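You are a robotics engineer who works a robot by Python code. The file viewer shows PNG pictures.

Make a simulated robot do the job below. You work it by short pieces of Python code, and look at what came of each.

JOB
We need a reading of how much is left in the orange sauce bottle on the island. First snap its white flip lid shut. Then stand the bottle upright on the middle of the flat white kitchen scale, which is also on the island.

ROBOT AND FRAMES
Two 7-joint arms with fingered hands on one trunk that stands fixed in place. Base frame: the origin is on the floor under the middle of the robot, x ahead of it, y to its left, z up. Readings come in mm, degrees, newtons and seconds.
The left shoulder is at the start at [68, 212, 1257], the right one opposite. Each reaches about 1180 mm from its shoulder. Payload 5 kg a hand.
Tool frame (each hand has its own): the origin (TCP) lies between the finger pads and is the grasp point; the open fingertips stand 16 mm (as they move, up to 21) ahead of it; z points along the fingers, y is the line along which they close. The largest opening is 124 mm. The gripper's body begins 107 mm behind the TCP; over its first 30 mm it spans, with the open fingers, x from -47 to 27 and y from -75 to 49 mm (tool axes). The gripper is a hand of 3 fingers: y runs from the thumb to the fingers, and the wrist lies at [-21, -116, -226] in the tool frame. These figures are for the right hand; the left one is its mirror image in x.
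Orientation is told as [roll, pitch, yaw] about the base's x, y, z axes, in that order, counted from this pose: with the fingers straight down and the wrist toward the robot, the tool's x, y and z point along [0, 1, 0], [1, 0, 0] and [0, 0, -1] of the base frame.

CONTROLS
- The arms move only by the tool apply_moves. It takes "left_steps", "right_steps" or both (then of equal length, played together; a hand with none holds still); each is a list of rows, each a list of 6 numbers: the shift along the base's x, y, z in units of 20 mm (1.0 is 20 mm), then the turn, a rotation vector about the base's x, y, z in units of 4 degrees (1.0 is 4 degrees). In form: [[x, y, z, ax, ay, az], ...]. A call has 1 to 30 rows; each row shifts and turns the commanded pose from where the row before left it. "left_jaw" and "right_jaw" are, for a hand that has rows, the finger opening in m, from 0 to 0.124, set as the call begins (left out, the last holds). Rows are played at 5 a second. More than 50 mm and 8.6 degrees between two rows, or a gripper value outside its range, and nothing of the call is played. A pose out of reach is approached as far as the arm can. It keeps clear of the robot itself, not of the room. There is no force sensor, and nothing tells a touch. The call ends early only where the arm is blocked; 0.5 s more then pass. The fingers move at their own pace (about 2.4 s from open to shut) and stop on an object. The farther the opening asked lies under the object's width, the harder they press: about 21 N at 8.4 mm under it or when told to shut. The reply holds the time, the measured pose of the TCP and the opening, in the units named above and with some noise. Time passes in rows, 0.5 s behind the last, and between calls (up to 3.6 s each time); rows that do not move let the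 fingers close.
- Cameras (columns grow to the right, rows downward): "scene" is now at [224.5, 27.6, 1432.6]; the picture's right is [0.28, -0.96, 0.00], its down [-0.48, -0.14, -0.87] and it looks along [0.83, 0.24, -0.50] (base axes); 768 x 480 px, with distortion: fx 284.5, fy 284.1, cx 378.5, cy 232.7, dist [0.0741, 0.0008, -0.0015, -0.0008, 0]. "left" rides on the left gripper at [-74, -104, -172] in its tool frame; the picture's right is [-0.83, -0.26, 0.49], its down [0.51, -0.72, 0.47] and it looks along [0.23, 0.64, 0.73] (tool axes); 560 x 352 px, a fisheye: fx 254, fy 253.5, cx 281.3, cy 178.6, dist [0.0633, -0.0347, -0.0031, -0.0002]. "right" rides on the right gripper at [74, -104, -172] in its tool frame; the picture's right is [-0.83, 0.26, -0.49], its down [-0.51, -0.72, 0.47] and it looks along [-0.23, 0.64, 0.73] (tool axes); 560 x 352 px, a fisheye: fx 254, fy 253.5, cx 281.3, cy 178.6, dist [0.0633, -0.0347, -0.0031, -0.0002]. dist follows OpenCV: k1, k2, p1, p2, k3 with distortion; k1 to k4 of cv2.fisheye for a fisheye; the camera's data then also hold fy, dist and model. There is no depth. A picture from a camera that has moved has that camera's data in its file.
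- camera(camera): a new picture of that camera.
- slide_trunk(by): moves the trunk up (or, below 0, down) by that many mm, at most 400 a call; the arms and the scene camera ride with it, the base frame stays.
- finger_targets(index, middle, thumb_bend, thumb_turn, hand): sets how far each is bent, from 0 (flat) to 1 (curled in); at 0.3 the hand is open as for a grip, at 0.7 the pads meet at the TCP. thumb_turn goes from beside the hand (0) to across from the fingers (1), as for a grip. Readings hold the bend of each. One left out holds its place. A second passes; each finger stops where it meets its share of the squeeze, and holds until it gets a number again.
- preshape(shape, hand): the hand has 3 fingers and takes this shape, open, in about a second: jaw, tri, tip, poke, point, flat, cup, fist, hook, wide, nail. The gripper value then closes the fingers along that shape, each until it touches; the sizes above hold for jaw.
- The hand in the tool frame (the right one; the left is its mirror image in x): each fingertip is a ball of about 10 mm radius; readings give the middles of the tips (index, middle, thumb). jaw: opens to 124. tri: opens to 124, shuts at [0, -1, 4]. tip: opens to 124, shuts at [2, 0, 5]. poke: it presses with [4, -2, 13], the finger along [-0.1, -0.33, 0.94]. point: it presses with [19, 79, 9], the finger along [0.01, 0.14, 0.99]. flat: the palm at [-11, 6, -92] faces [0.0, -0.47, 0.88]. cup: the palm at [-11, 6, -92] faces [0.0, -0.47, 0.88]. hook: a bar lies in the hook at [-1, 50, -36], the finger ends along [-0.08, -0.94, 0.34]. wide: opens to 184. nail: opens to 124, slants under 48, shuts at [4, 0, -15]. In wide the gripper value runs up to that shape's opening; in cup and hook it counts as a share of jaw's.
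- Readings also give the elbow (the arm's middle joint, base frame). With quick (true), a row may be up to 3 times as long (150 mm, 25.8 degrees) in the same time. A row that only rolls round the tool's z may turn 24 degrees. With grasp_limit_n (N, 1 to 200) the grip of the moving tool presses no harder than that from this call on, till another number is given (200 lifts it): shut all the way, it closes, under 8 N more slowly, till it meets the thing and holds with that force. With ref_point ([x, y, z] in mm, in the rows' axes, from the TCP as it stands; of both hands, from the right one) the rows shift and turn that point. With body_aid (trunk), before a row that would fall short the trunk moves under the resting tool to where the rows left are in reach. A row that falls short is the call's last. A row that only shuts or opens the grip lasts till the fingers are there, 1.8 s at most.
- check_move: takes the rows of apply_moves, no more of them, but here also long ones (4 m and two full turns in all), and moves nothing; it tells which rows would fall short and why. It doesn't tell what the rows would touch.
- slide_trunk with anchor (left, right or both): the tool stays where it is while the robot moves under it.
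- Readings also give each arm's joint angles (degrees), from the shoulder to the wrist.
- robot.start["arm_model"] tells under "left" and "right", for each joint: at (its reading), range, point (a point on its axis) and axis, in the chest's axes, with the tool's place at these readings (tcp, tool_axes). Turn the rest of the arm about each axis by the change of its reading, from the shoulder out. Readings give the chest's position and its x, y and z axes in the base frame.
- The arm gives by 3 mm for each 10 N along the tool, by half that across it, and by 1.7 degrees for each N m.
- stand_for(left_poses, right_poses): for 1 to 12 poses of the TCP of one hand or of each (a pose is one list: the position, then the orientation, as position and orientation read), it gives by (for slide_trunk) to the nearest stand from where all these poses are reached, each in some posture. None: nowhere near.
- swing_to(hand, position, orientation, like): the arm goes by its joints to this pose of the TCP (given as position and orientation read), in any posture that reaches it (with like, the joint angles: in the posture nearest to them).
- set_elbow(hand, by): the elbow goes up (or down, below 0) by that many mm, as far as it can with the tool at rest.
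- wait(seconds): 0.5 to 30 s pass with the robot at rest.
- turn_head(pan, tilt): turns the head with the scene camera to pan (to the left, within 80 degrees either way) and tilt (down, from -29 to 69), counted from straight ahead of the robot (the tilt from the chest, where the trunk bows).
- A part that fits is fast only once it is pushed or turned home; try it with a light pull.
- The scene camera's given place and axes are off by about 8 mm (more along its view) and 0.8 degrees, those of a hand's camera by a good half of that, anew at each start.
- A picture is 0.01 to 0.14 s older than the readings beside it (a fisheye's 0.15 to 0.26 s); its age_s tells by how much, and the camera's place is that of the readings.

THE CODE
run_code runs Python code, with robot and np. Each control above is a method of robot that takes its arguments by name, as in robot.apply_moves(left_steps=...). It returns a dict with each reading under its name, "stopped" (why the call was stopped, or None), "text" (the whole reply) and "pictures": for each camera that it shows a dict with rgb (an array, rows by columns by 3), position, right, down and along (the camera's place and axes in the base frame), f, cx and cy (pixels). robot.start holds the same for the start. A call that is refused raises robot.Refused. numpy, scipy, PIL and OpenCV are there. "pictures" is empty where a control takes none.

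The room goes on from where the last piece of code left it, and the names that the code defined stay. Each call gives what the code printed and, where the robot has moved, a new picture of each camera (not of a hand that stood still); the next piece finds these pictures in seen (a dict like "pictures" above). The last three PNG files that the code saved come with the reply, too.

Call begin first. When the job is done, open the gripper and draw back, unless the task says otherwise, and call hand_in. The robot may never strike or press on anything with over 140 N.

Request:
begin()

```text
The code runs in /workdir/runs/start0.
t: 0.0
left_position: [692.8, 432.1, 1393.3]
left_orientation: [0.0, 0.0, 0.0]
left_width: 123.8
left_shape: jaw
left_bend: [0.3, 0.3, 0.3, 0.97]
left_fingertips: [[-9.0, 71.3, 4.4], [16.1, 70.9, 4.9], [0.6, -72.7, 2.5]]
left_joint angles: [109.8, 54.8, -30.7, 96.0, 67.5, -112.6, 24.2]
left_elbow: [361.5, 593.5, 1258.9]
right_position: [714.9, -167.6, 1408.5]
right_orientation: [0.0, 0.1, 0.0]
right_width: 123.6
right_shape: jaw
right_bend: [0.3, 0.3, 0.3, 0.97]
right_fingertips: [[8.9, 71.4, 4.5], [-15.5, 72.5, 4.7], [0.1, -72.1, 2.1]]
right_joint angles: [120.6, 35.7, -46.3, 99.1, 66.0, -115.2, 48.0]
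right_elbow: [470.4, -470.2, 1317.9]
trunk travel left (down, up): [-450.0, 113.0]
chest position: [49.1, 0.5, 1265.3]
chest axes: [[0.9013, 0.0002, -0.4333], [-0.0002, 1.0, 0.0], [0.4333, 0.0001, 0.9013]]
head pan, tilt: [16.1, 29.7]
at 0 s; pictures: scene, right, left
```

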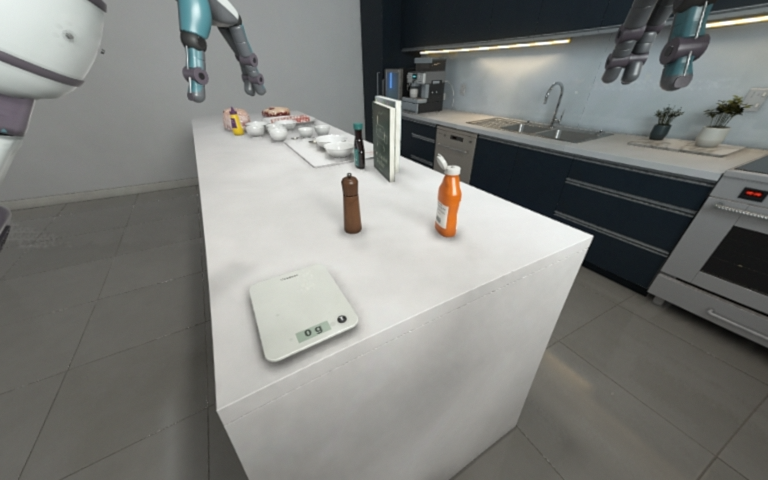

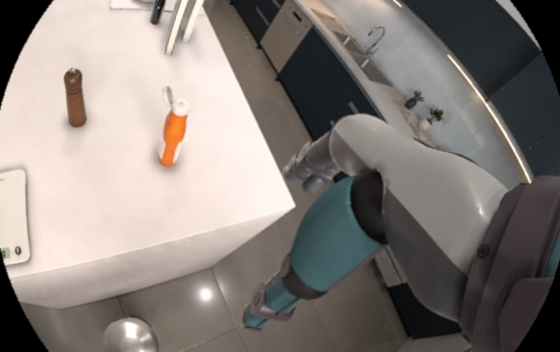

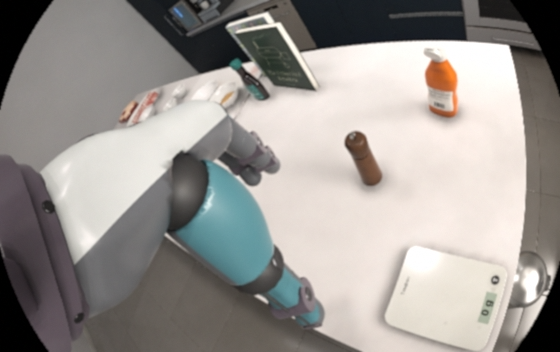

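```python
from PIL import Image
import cv2
print(robot.start.keys())
for k,p in robot.start['pictures'].items():
    print(k,{a:(b if a!='rgb' else b.shape) for a,b in p.items()})
print(robot.start['arm_model'])
S0=robot.start['pictures']
def crop(p,box,s,name):
    im=Image.fromarray(p['rgb']).crop(box)
    im=im.resize((int(im.width*s),int(im.height*s)),Image.BICUBIC); im.save(name)
crop(S0['scene'],(400,140,500,250),8,'a.png')
crop(S0['right'],(130,70,220,180),8,'b.png')
crop(S0['left'],(400,30,490,130),8,'c.png')
```

```text
dict_keys(['stopped', 'text', 't', 'left_position', 'left_orientation', 'left_width', 'left_shape', 'left_bend', 'left_fingertips', 'left_joint angles', 'left_elbow', 'right_position', 'right_orientation', 'right_width', 'right_shape', 'right_bend', 'right_fingertips', 'right_joint angles', 'right_elbow', 'trunk travel left (down, up)', 'chest position', 'chest axes', 'head pan, tilt', 'pictures', 'arm_model'])
scene {'position': array([ 224.5,   27.6, 1432.6]), 'right': array([ 0.2775, -0.9607,  0.    ]), 'down': array([-0.4766, -0.1376, -0.8683]), 'along': array([ 0.8342,  0.2409, -0.496 ]), 'f': 284.5, 'cx': 378.5, 'cy': 232.7, 'fy': 284.1, 'dist': array([ 0.0741,  0.0008, -0.0015, -0.0008,  0.    ]), 'model': 'radial', 'age_s': 0.047, 'rgb': (480, 768, 3)}
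right {'position': array([ 609.3,  -95.1, 1578.8]), 'right': array([ 0.2611, -0.8306,  0.4919]), 'down': array([-0.7216, -0.5064, -0.472 ]), 'along': array([ 0.6412, -0.2317, -0.7316]), 'f': 254.0, 'cx': 281.3, 'cy': 178.6, 'fy': 253.5, 'dist': array([ 0.0633, -0.0347, -0.0031, -0.0002]), 'model': 'fisheye', 'age_s': 0.224, 'rgb': (352, 560, 3)}
left {'position': array([ 589.8,  359.8, 1565.5]), 'right': array([-0.261 , -0.8304, -0.4924]), 'down': array([-0.722 ,  0.5065, -0.4715]), 'along': array([ 0.6408,  0.2325, -0.7316]), 'f': 254.0, 'cx': 281.3, 'cy': 178.6, 'fy': 253.5, 'dist': array([ 0.0633, -0.0347, -0.0031, -0.0002]), 'model': 'fisheye', 'age_s': 0.24, 'rgb': (352, 560, 3)}
{'left': {'at': [109.79, 54.82, -30.7, 95.95, 67.45, -112.65, 24.19], 'range': [[-66.0, 170.0], [-23.0, 147.0], [-147.0, 147.0], [2.0, 144.0], [-164.0, 164.0], [-115.0, 115.0], [-172.0, 172.0]], 'point': [[20.0, 127.9, 0.0], [20.0, 211.7, 0.0], [97.8, 329.0, 28.0], [283.0, 592.2, 127.5], [309.0, 566.9, 268.7], [322.4, 453.6, 546.5], [371.3, 453.6, 521.2]], 'axis': [[0.0, -1.0, 0.0], [-0.3386, 0.0, 0.9409], [-0.5421, -0.8173, -0.1951], [0.8341, -0.4955, -0.2423], [-0.0446, 0.3773, -0.925], [-0.1878, -0.9126, -0.3632], [-0.8883, 0.0001, 0.4592]], 'slides': [False, False, False, False, False, False, False], 'tcp': [524.5, 432.2, 393.4], 'tool_axes': [[-0.0003, 1.0, -0.0008], [0.9013, 0.0007, 0.4331], [0.4331, -0.0006, -0.9013]]}, 'right': {'at': [120.63, 35.68, -46.33, 99.1, 66.01, -115.17, 48.02], 'range': [[-66.0, 170.0], [-23.0, 147.0], [-147.0, 147.0], [2.0, 144.0], [-164.0, 164.0], [-115.0, 115.0], [-172.0, 172.0]], 'point': [[20.0, -128.0, 0.0], [20.0, -211.7, 0.0], [120.3, -295.4, 59.4], [354.7, -469.7, 227.0], [365.5, -392.0, 350.0], [335.7, -190.1, 570.2], [384.5, -190.1, 545.0]], 'axis':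 [[0.0, -1.0, 0.0], [0.5095, 0.0, -0.8604], [0.6989, -0.5833, 0.4139], [-0.7151, -0.5609, 0.4171], [-0.0995, 0.6723, 0.7335], [0.3414, -0.6694, 0.6598], [0.8882, 0.0001, -0.4594]], 'slides': [False, False, False, False, False, False, False], 'tcp': [537.7, -168.7, 417.1], 'tool_axes': [[0.0002, 1.0, 0.0007], [0.9014, -0.0005, 0.4329], [0.4329, 0.0006, -0.9014]]}}
at 0 s; pictures: a.png, b.png, c.png
```

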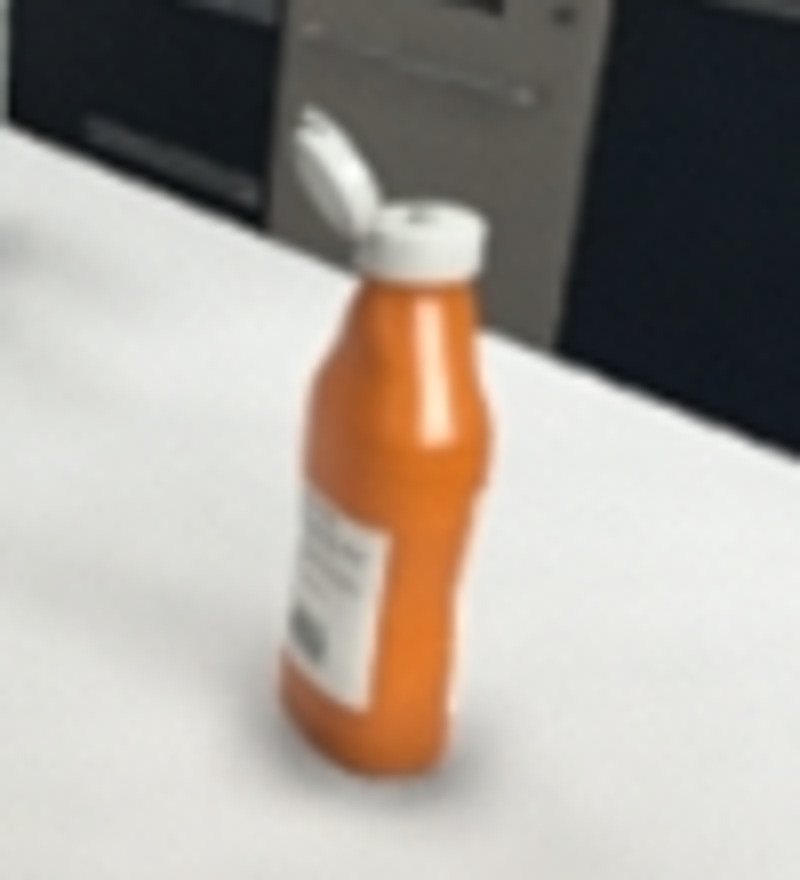

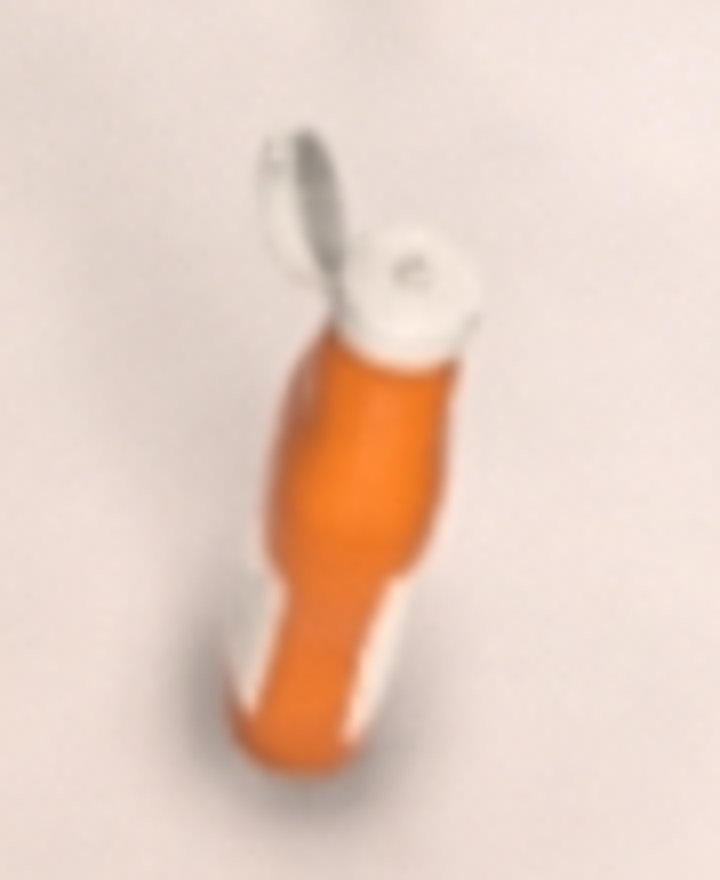

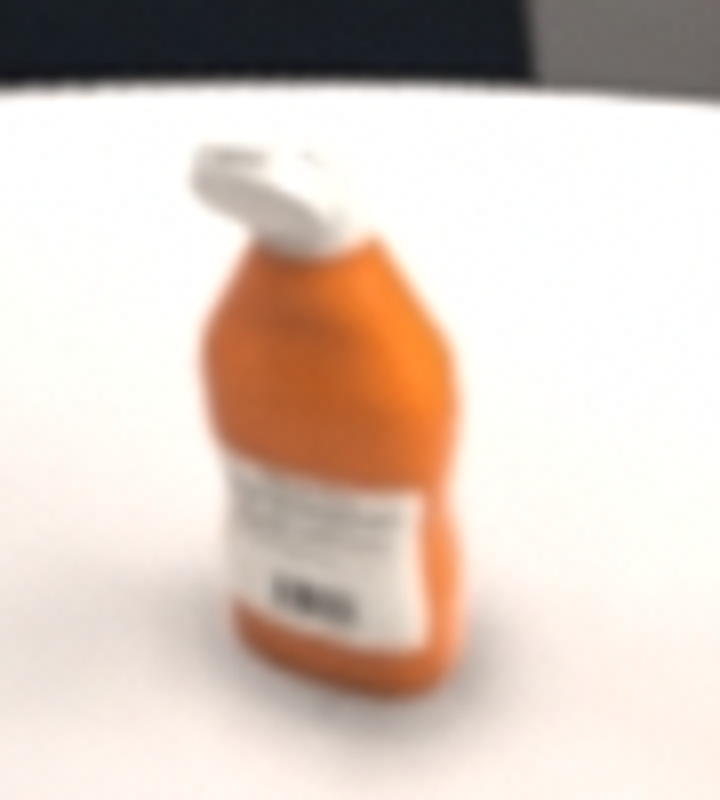

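```python
from scipy.spatial.transform import Rotation as Rot
np.set_printoptions(precision=1,suppress=True,linewidth=160)
def Kof(p): return np.array([[p['f'],0,p['cx']],[0,p['fy'],p['cy']],[0,0,1.]])
def Rof(p): return np.array([p['right'],p['down'],p['along']]).T
def ray(p,uv):
    a=np.array([[uv]],float)
    if p['model']=='fisheye': n=cv2.fisheye.undistortPoints(a,Kof(p),np.array(p['dist'],float))[0,0]
    else: n=cv2.undistortPointsIter(a,Kof(p),np.array(p['dist'],float),None,None,(3,100,1e-9))[0,0]
    d=Rof(p)@np.array([n[0],n[1],1]); return np.array(p['position']),d/np.linalg.norm(d)
def proj(p,X):
    X=np.atleast_2d(np.array(X,float)); c=(X-p['position'])@Rof(p)
    if p['model']=='fisheye':
        r=np.hypot(c[:,0],c[:,1])+1e-12; th=np.arctan2(r,c[:,2]); k=p['dist']
        td=th*(1+k[0]*th**2+k[1]*th**4+k[2]*th**6+k[3]*th**8)
        return np.c_[p['f']*td*c[:,0]/r+p['cx'],p['fy']*td*c[:,1]/r+p['cy']]
    return cv2.projectPoints(c,np.zeros(3),np.zeros(3),Kof(p),np.array(p['dist'],float))[0][:,0]
def tri(*obs):
    A=np.zeros((3,3));b=np.zeros(3);rs=[]
    for p,uv in obs:
        o,d=ray(p,uv);M=np.eye(3)-np.outer(d,d);A+=M;b+=M@o;rs.append((o,M))
    X=np.linalg.solve(A,b);return X,np.array([np.linalg.norm(M@(X-o)) for o,M in rs])
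def onz(p,uv,z):
    o,d=ray(p,uv);return o+d*(z-o[2])/d[2]
sc,ri,le=S0['scene'],S0['right'],S0['left']
print('spout',tri((sc,(400+420/8-.5,140+215/8-.5)),(ri,(130+412/8-.5,70+270/8-.5)),(le,(400+310/8-.5,30+157/8-.5))))
print('lid tip',tri((sc,(400+308/8-.5,140+112/8-.5)),(ri,(130+280/8-.5,70+138/8-.5)),(le,(400+215/8-.5,30+152/8-.5))))
print('corner',tri((sc,(592.5,236)),(ri,(295,206)),(le,(509,44))))
print('scale btn',tri((sc,(342,319)),(ri,(18,250)),(le,(495,280))))
print('mill top',tri((sc,(349,174)),(ri,(73,70)),(le,(354,137))))
crop(sc,(230,250,380,380),6,'a.png')
crop(le,(370,230,530,352),6,'b.png')
```

```text
spout (array([ 975.6,   43.9, 1210.5]), array([5. , 9.7, 5.4]))
lid tip (array([ 963.4,   83.2, 1240.5]), array([ 7.1, 11.3,  5.4]))
corner (array([1035.6, -334. , 1031.9]), array([1.9, 7.6, 5.8]))
scale btn (array([ 571.3,  200.2, 1025. ]), array([4.2, 3.9, 4.2]))
mill top (array([ 920.5,  309.5, 1181. ]), array([7.1, 8.4, 2.9]))
at 0 s; pictures: a.png, b.png
```

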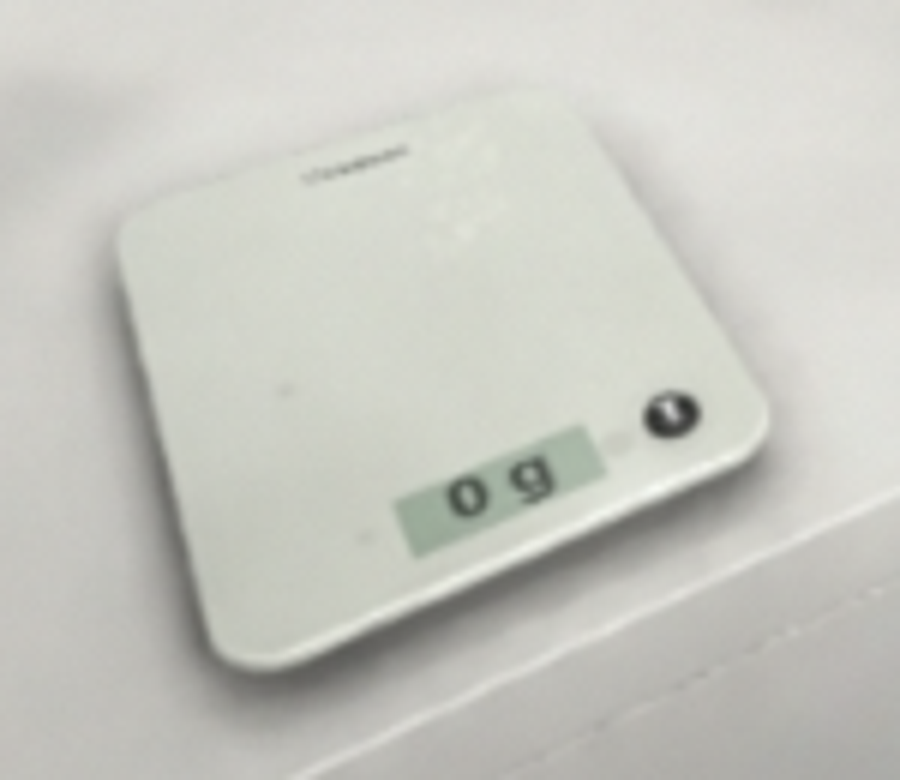

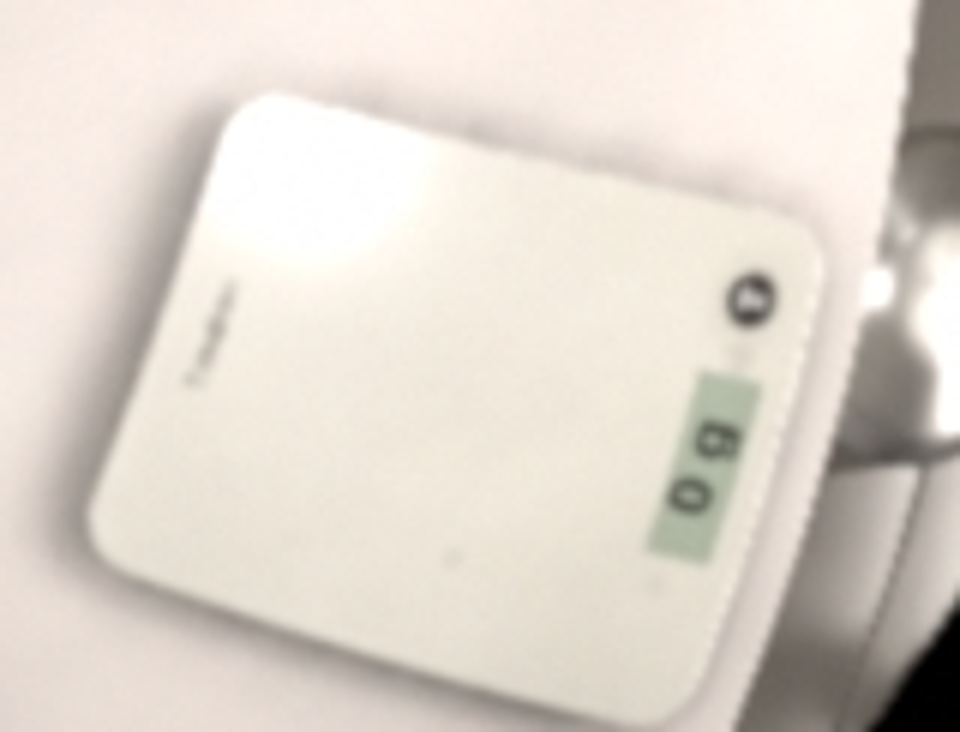

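```python
def ortho(p,z,xr,yr,s=1.0,grid=50):
    xs=np.arange(xr[1],xr[0],-1/s); ys=np.arange(yr[1],yr[0],-1/s)
    Y,X=np.meshgrid(ys,xs); P=np.c_[X.ravel(),Y.ravel(),np.full(X.size,z)]
    uv=proj(p,P).astype(np.float32).reshape(X.shape+(2,))
    im=cv2.remap(p['rgb'],uv[...,0],uv[...,1],cv2.INTER_CUBIC)
    if grid:
        for x in range(int(np.ceil(xr[0]/grid)*grid),int(xr[1]),grid):
            r=int((xr[1]-x)*s); cv2.line(im,(0,r),(im.shape[1],r),(0,120,255),1); cv2.putText(im,str(x),(2,r-2),0,0.4,(255,0,0))
        for y in range(int(np.ceil(yr[0]/grid)*grid),int(yr[1]),grid):
            c=int((yr[1]-y)*s); cv2.line(im,(c,0),(c,im.shape[0]),(0,120,255),1); cv2.putText(im,str(y),(c+2,12),0,0.4,(255,0,0))
    return im
for n,p in zip('abc',(sc,ri,le)):
    Image.fromarray(ortho(p,1015,(300,1350),(-450,650),0.9,100)).save(n+'.png')
```

```text
at 0 s; pictures: a.png, b.png, c.png
```

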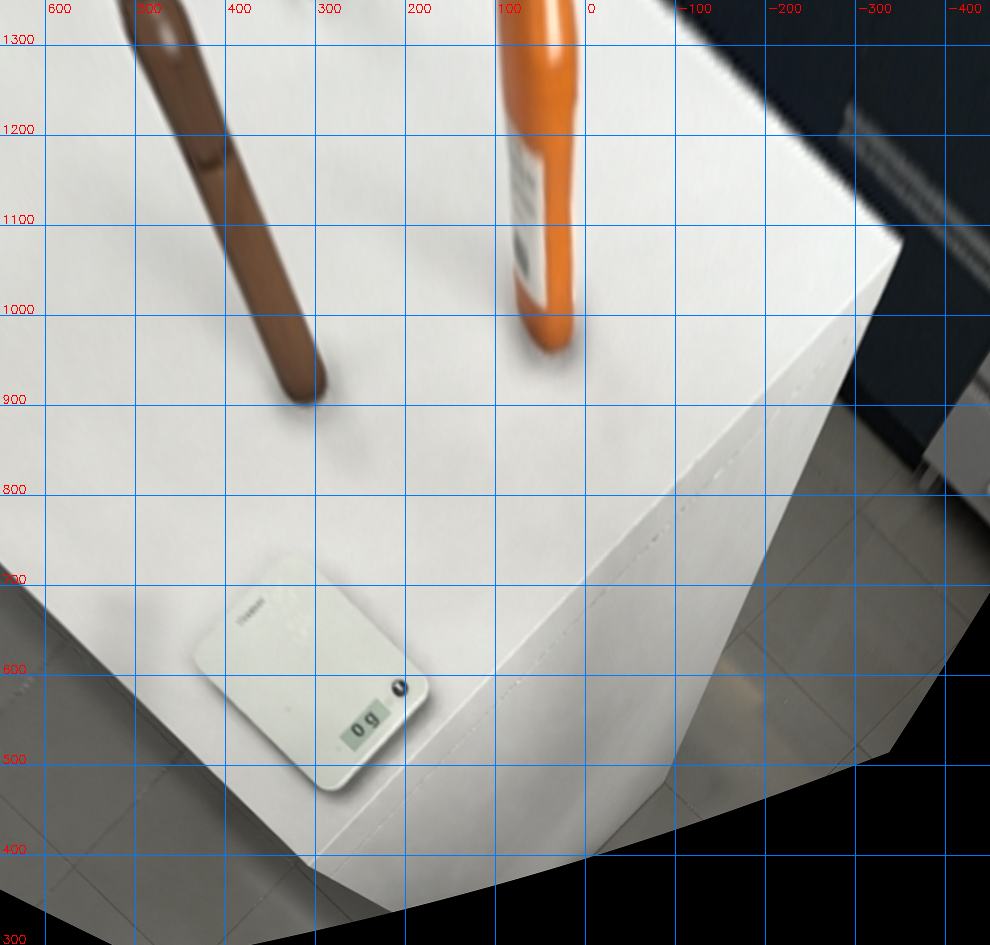

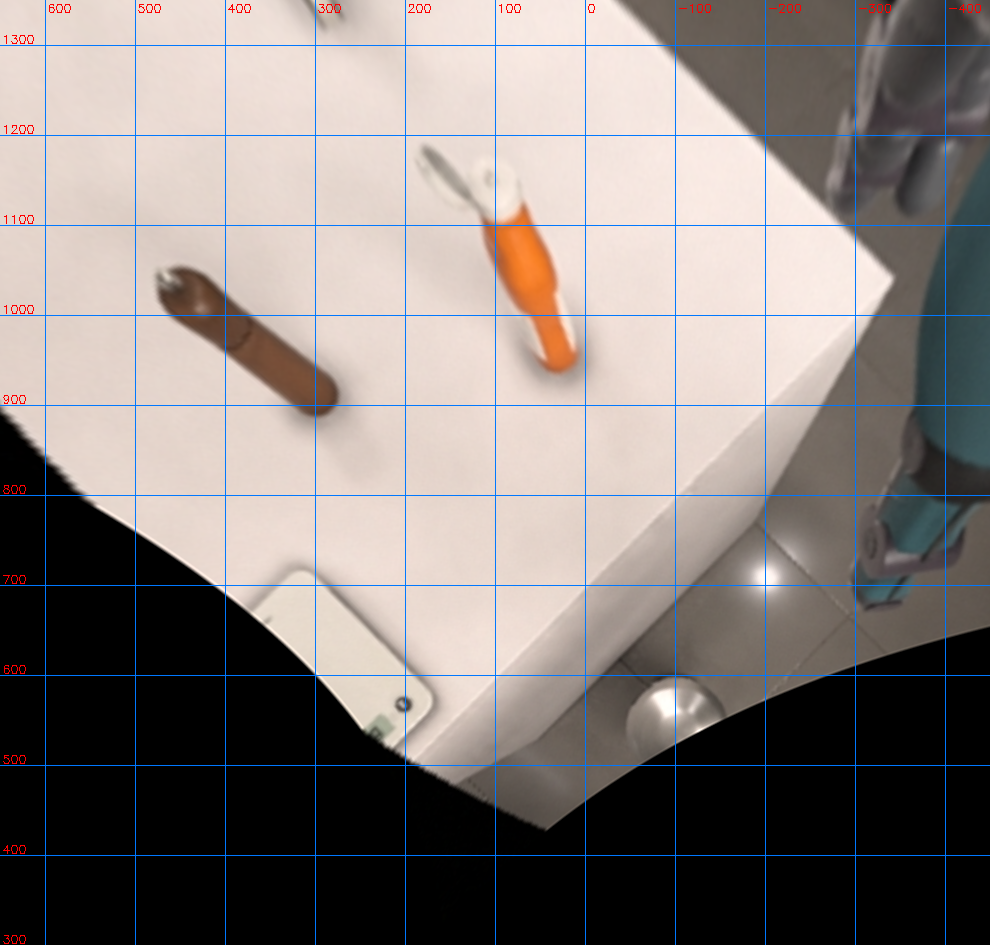

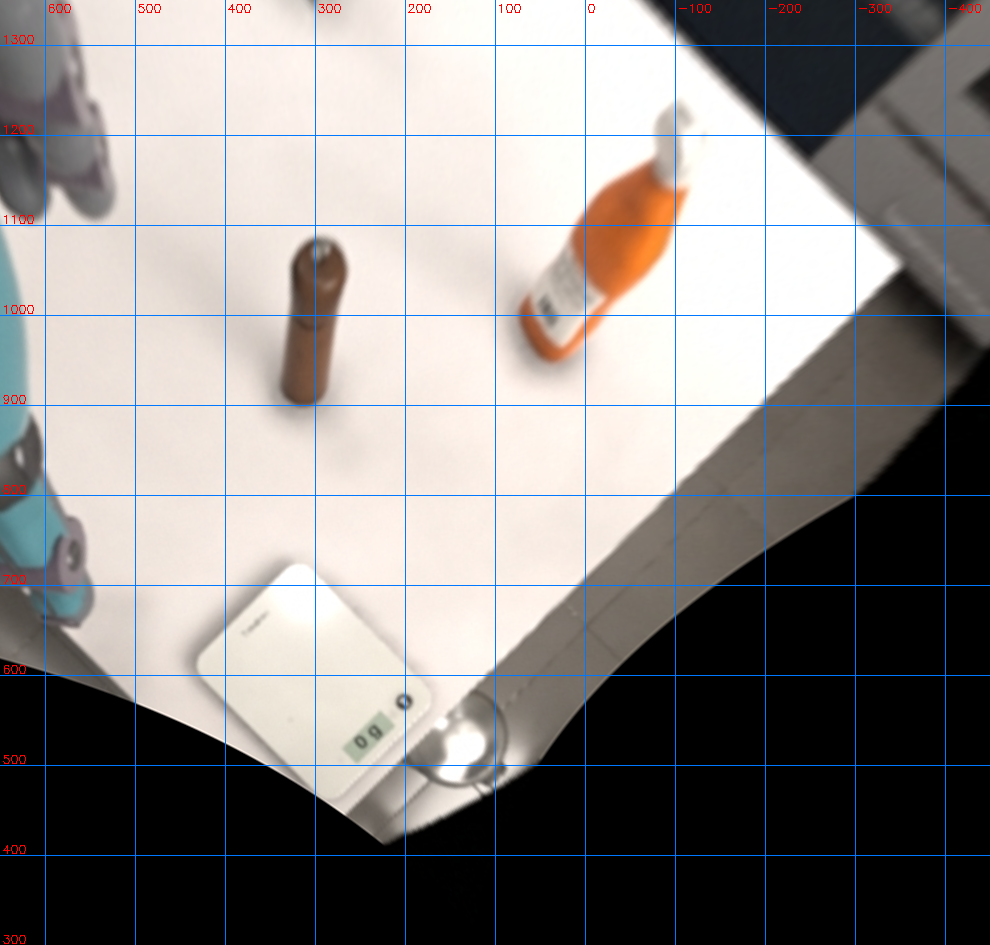

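```python
R0=np.array([[0,1,0],[1,0,0],[0,0,-1.]]).T
def o2R(o): return Rot.from_euler('xyz',o,degrees=True).as_matrix()@R0
def R2o(R): return [float(v) for v in Rot.from_matrix(R@R0.T).as_euler('xyz',degrees=True)]
last=dict(robot.start)
def upd(r):
    global last
    for k,v in r.items():
        if k!='pictures': last[k]=v
    if r.get('stopped'): print('STOPPED',r['stopped'])
    return r
def pose(h): return np.array(last[h+'_position'],float),o2R(last[h+'_orientation'])
def show(h):
    print(h,np.array(last[h+'_position']),np.array(last[h+'_orientation']),'w',last[h+'_width'],'q',np.array(last[h+'_joint angles']),'elb',np.array(last[h+'_elbow']))
def rows_between(p0,Ra,p1,Rb,step=25,ang=5):
    dv=np.array(p1,float)-p0; rv=Rot.from_matrix(Rb@Ra.T).as_rotvec(degrees=True)
    n=int(max(1,np.ceil(np.linalg.norm(dv)/step),np.ceil(np.linalg.norm(rv)/ang)))
    return [[float(v) for v in np.r_[dv/n/20,rv/n/4]]]*n
def side(yaw,down,hand='right'):
    y,d=np.radians([yaw,down])
    z=np.array([np.cos(y)*np.cos(d),np.sin(y)*np.cos(d),-np.sin(d)])
    yy=np.array([np.sin(y),-np.cos(y),0])*(1 if hand=='right' else -1)
    return np.array([np.cross(yy,z),yy,z]).T
for dn in (0,15,25):
    Rg=side(20,dn); print(R2o(Rg))
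    print(robot.stand_for(right_poses=[[980,42,1110]+R2o(Rg),[595,300,1130]+R2o(side(60,dn))],left_poses=[[975,44,1215,0,0,0]])['text'])
p,R=pose('right'); Rg=side(20,20)
print(robot.check_move(right_steps=rows_between(p,R,np.array([980,42,1200])-Rg[:,2]*170,Rg))['text'])
```

```text
[90.00000000000001, 1.2722218725854067e-14, -70.00000000000001]
by: 0.0
[75.0, 0.0, -70.00000000000001]
by: 0.0
[65.0, 1.2722218725854067e-14, -70.0]
by: 0.0
every row is in reach
right fingertips at the last pose, as now bent (base frame): [[860.0, -79.0, 1266.0], [853.0, -83.0, 1242.0], [806.0, 54.0, 1258.0]]
at 0 s; pictures: scene
```

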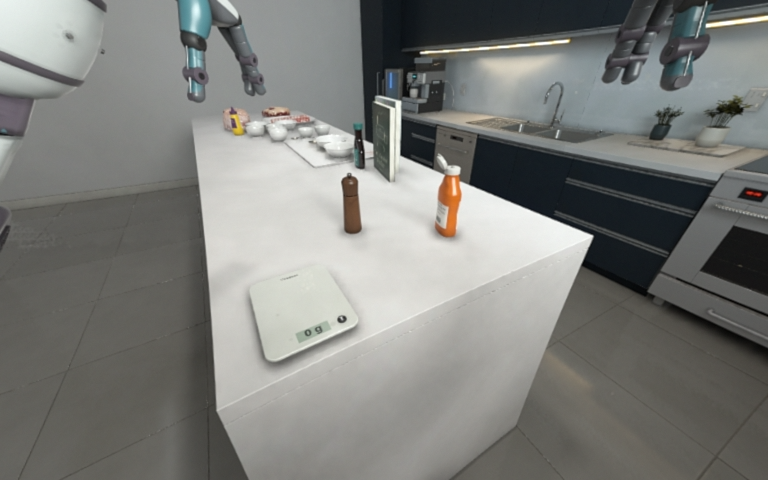

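```python
PICS={'right':[ri],'left':[le],'scene':[sc]}
cmd={h:pose(h) for h in ('left','right')}
def move(h,p1,Rb=None,step=25,ang=5,jaw=None,**kw):
    p0,Ra=cmd[h]
    if Rb is None: Rb=Ra
    rows=rows_between(p0,Ra,p1,Rb,step,ang)
    for i in range(0,len(rows),30):
        a={h+'_steps':rows[i:i+30]}; a.update(kw)
        if jaw is not None: a[h+'_jaw']=jaw
        r=upd(robot.apply_moves(**a))
        if r.get('stopped'):
            print(r['text']); cmd[h]=pose(h); return r
    cmd[h]=(np.array(p1,float),Rb)
    p,R=pose(h); print(h,'err',p-cmd[h][0],'rot',Rot.from_matrix(R@Rb.T).as_rotvec(degrees=True)); show(h)
    return r
def cam(c):
    r=upd(robot.camera(camera=c)); p=r['pictures'][c]; PICS[c].append(p); return p
from scipy.spatial.transform import Slerp
p0,Ra=cmd['right']; p1=np.array([980,42,1200])-Rg[:,2]*190
sl=Slerp([0,1],Rot.from_matrix([Ra,Rg]))
for t in (0.33,0.66,1.0):
    r=move('right',p0+(p1-p0)*t,sl(t).as_matrix())
    cam('right')
print(r['text'])
Image.fromarray(np.vstack([p['rgb'] for p in PICS['right'][1:3]])).save('a.png')
```

```text
right err [ 0.3 -2.4 -1.7] rot [ 0.  -0.2 -0.2]
right [ 747.3 -121.  1359.4] [ 22.4 -10.1 -22.5] w 123.8 q [118.   41.7 -55.4 111.7  56.8 -99.3  84.3] elb [ 443.7 -509.4 1291.2]
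right err [-1.4 -1.1 -0.4] rot [ 0.2 -0.5 -0. ]
right [ 777.7  -70.7 1313.4] [ 47.5 -10.3 -47.1] w 123.8 q [ 109.1   37.5  -59.   119.3   32.3 -100.   119. ] elb [ 467.1 -477.8 1226.2]
right err [-0.7 -0.2  0. ] rot [-0.2 -0.2 -0.3]
right [ 811.5  -19.3 1265. ] [ 70.1  -0.2 -70.3] w 123.9 q [ 101.2   26.   -65.3  115.6    5.1 -109.4  149.5] elb [ 500.7 -393.4 1162.7]
t: 5.9
left_position: [692.7, 431.5, 1393.4]
left_orientation: [0.0, 0.0, 0.1]
left_width: 123.8
left_shape: jaw
left_bend: [0.3, 0.3, 0.3, 0.97]
left_fingertips: [[-9.0, 71.3, 4.4], [15.5, 71.8, 4.7], [0.6, -72.7, 2.5]]
left_joint angles: [109.9, 54.8, -30.7, 95.9, 67.4, -112.7, 24.2]
left_elbow: [359.8, 590.3, 1257.6]
right_position: [811.5, -19.3, 1265.0]
right_orientation: [70.1, -0.2, -70.3]
right_width: 123.9
right_shape: jaw
right_bend: [0.3, 0.3, 0.3, 0.97]
right_fingertips: [[8.9, 71.4, 4.5], [-15.5, 72.5, 4.7], [0.1, -72.1, 2.1]]
right_joint angles: [101.2, 26.0, -65.3, 115.6, 5.1, -109.4, 149.5]
right_elbow: [500.7, -393.4, 1162.7]
right joints allow a turn about the tool's z of: [20.0, -360.0]
trunk travel left (down, up): [-450.0, 113.0]
chest position: [48.9, -0.4, 1265.0]
chest axes: [[0.901, 0.0001, -0.4338], [0.0, 1.0, 0.0001], [0.4338, -0.0001, 0.901]]
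head pan, tilt: [16.1, 29.7]
at 6 s; pictures: scene, right, a.png
```

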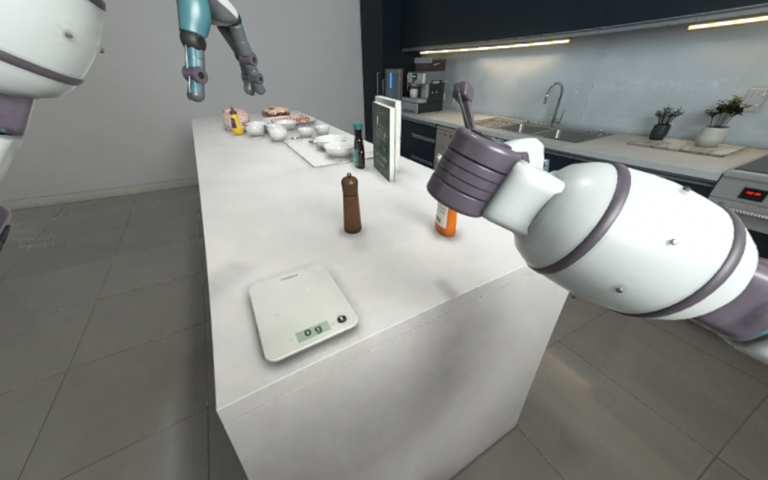

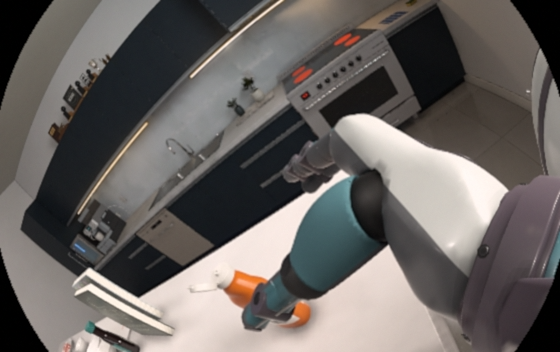

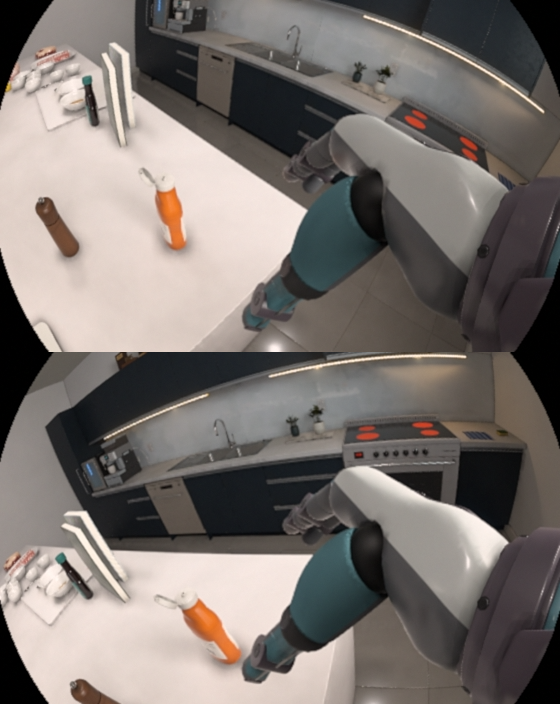

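```python
r=move('left',[800,330,1380],o2R([0,0,-10])); cam('left')
r=move('left',[920,200,1350],o2R([0,0,-20])); cam('left')
def zoom(p,X,half=45,s=7,pts=None):
    u,v=proj(p,X)[0]; x0,y0=int(round(u))-half,int(round(v))-half
    im=np.array(Image.fromarray(p['rgb']).crop((x0,y0,x0+2*half,y0+2*half)).resize((2*half*s,2*half*s),Image.BICUBIC))
    for k in range(x0,x0+2*half):
        if k%10==0: c=int((k-x0+.5)*s); cv2.line(im,(c,0),(c,8),(255,0,0),1); cv2.putText(im,str(k),(c-12,20),0,0.4,(0,160,255))
    for k in range(y0,y0+2*half):
        if k%10==0: c=int((k-y0+.5)*s); cv2.line(im,(0,c),(8,c),(255,0,0),1); cv2.putText(im,str(k),(10,c+4),0,0.4,(0,160,255))
    if pts is not None:
        for q in proj(p,pts): cv2.circle(im,(int((q[0]-x0+.5)*s),int((q[1]-y0+.5)*s)),2,(0,200,0),-1)
    print('origin',x0,y0,'s',s)
    return im
def sheet(ims,name,cols=2):
    while len(ims)%cols: ims.append(np.zeros_like(ims[0]))
    Image.fromarray(np.vstack([np.hstack(ims[i:i+cols]) for i in range(0,len(ims),cols)])).save(name)
B=[976,55,1205]
sheet([zoom(p,B,35,8) for p in PICS['right']],'a.png')
sheet([zoom(p,B,35,8) for p in PICS['left']],'b.png')
```

```text
left err [-0.9  1.9  1.8] rot [0.  0.2 0.2]
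left [ 799.1  331.9 1381.8] [ 0.   0.2 -9.8] w 123.8 q [ 118.3   45.7  -47.1   84.    70.1 -100.9   19.8] elb [ 416.5  534.3 1298.3]
left err [ 1.9 -0.4 -1.9] rot [-0.1  0.   0.2]
left [ 921.9  199.6 1348.1] [ -0.1   0.  -19.8] w 123.8 q [118.8  28.3 -50.7  64.3  65.9 -91.5   8.9] elb [ 495.9  413.  1312.3]
origin 141 63 s 8
origin 122 144 s 8
origin 141 209 s 8
origin 178 243 s 8
origin 402 20 s 8
origin 369 59 s 8
origin 343 130 s 8
at 11 s; pictures: scene, left, a.png, b.png
```

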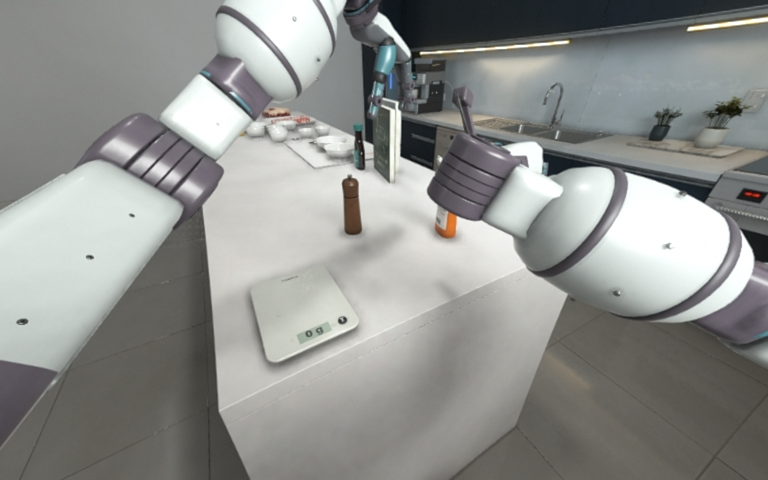

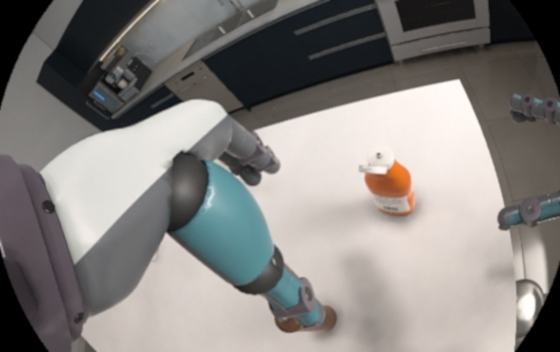

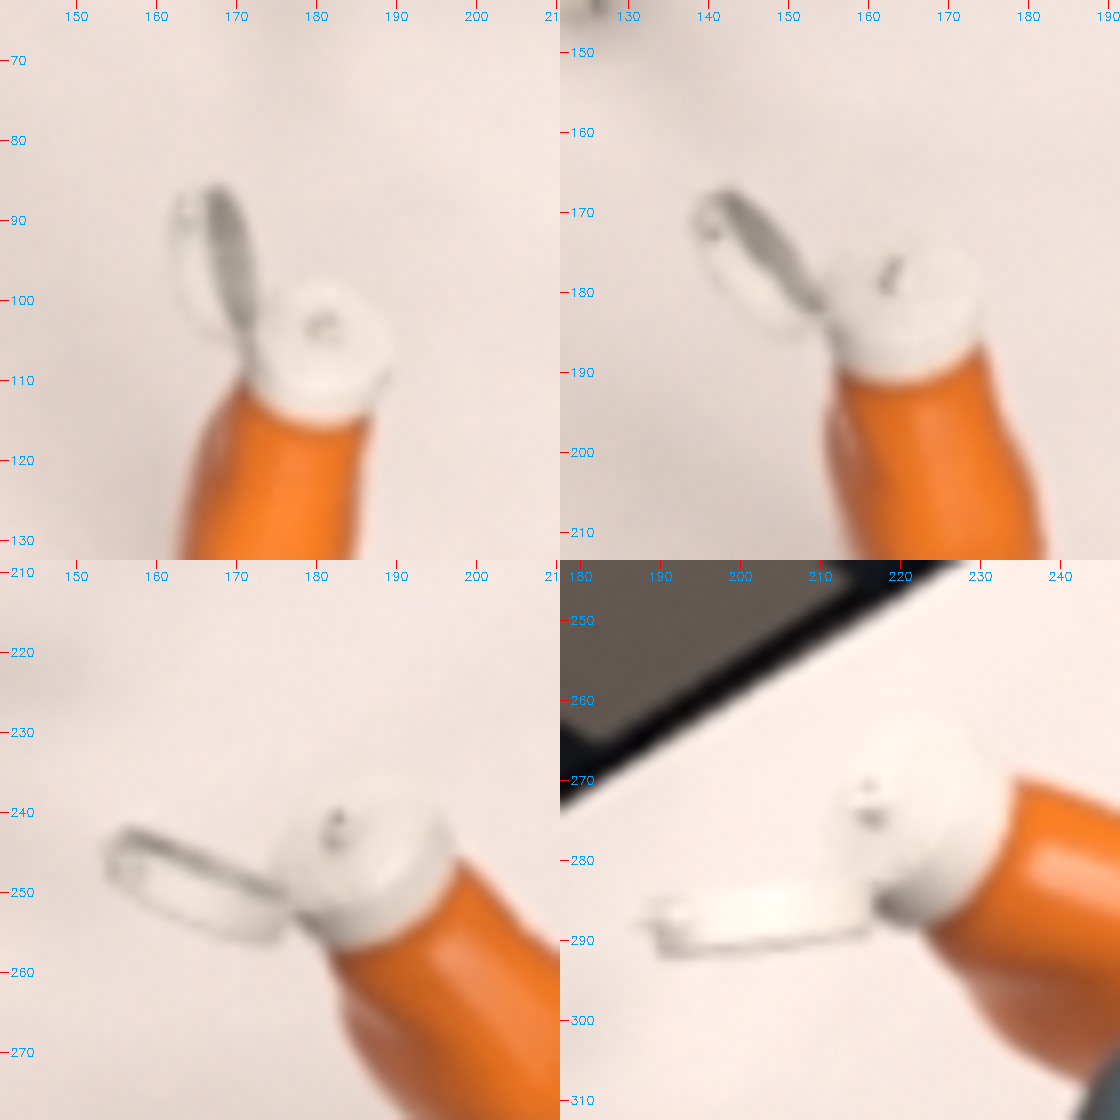

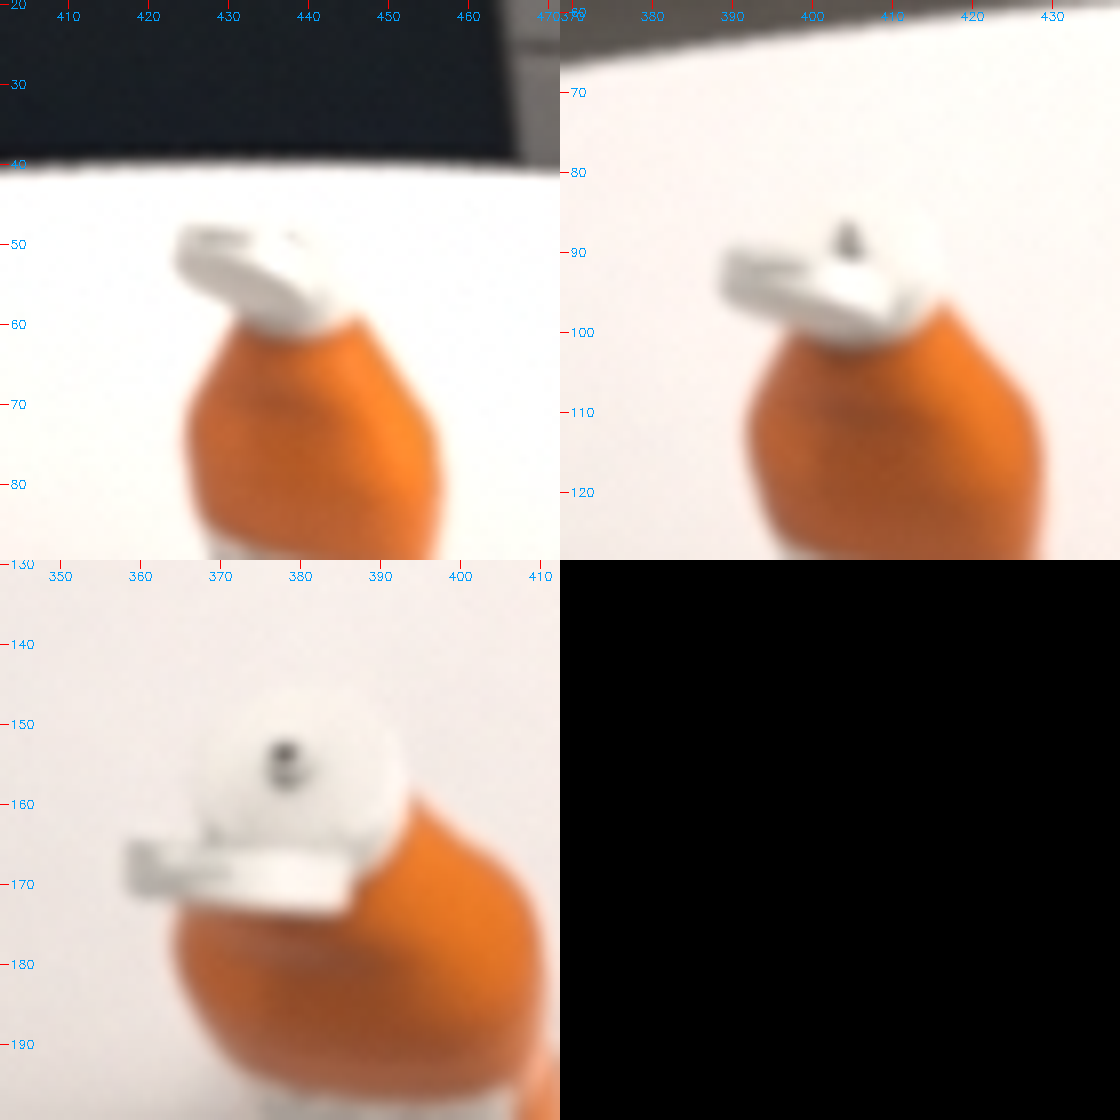

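```python
PR,PL=PICS['right'],PICS['left']
spout=[(PR[0],(181.3,102.3)),(PR[1],(163.5,176.6)),(PR[2],(182.6,240.6)),(PR[3],(216,270.8)),(PL[0],(438,49)),(PL[1],(404.5,87)),(PL[2],(378,153.6))]
print(tri(*spout)); print(tri(*spout[:4])); print(tri(*spout[4:]))
sheet([zoom(p,[1050,-340,1020],20,10) for p in (PR[0],PR[2],PL[0],PL[1],PL[2],sc)],'a.png',3)
sheet([zoom(p,[571,200,1025],30,7) for p in (PR[0],PL[0],PL[1],sc)],'b.png',2)
sheet([zoom(p,[920,309,1181],20,10) for p in (PR[0],PR[1],PR[2],PL[0],PL[1],sc)],'c.png',3)
```

```text
(array([ 983.2,   42.2, 1204.4]), array([7.5, 1.1, 4.5, 1.9, 5.2, 4. , 4.6]))
(array([ 976.2,   42.1, 1205.7]), array([3.9, 3.4, 1.3, 1.8]))
(array([ 985.5,   41.6, 1208.6]), array([0.5, 0.8, 0.3]))
origin 276 182 s 10
origin 326 180 s 10
origin 488 25 s 10
origin 460 38 s 10
origin 439 61 s 10
origin 572 218 s 10
origin -13 218 s 7
origin 466 248 s 7
origin 457 302 s 7
origin 311 291 s 7
origin 52 47 s 10
origin 19 182 s 10
origin 50 311 s 10
origin 336 116 s 10
origin 298 186 s 10
origin 330 157 s 10
at 11 s; pictures: a.png, b.png, c.png
```

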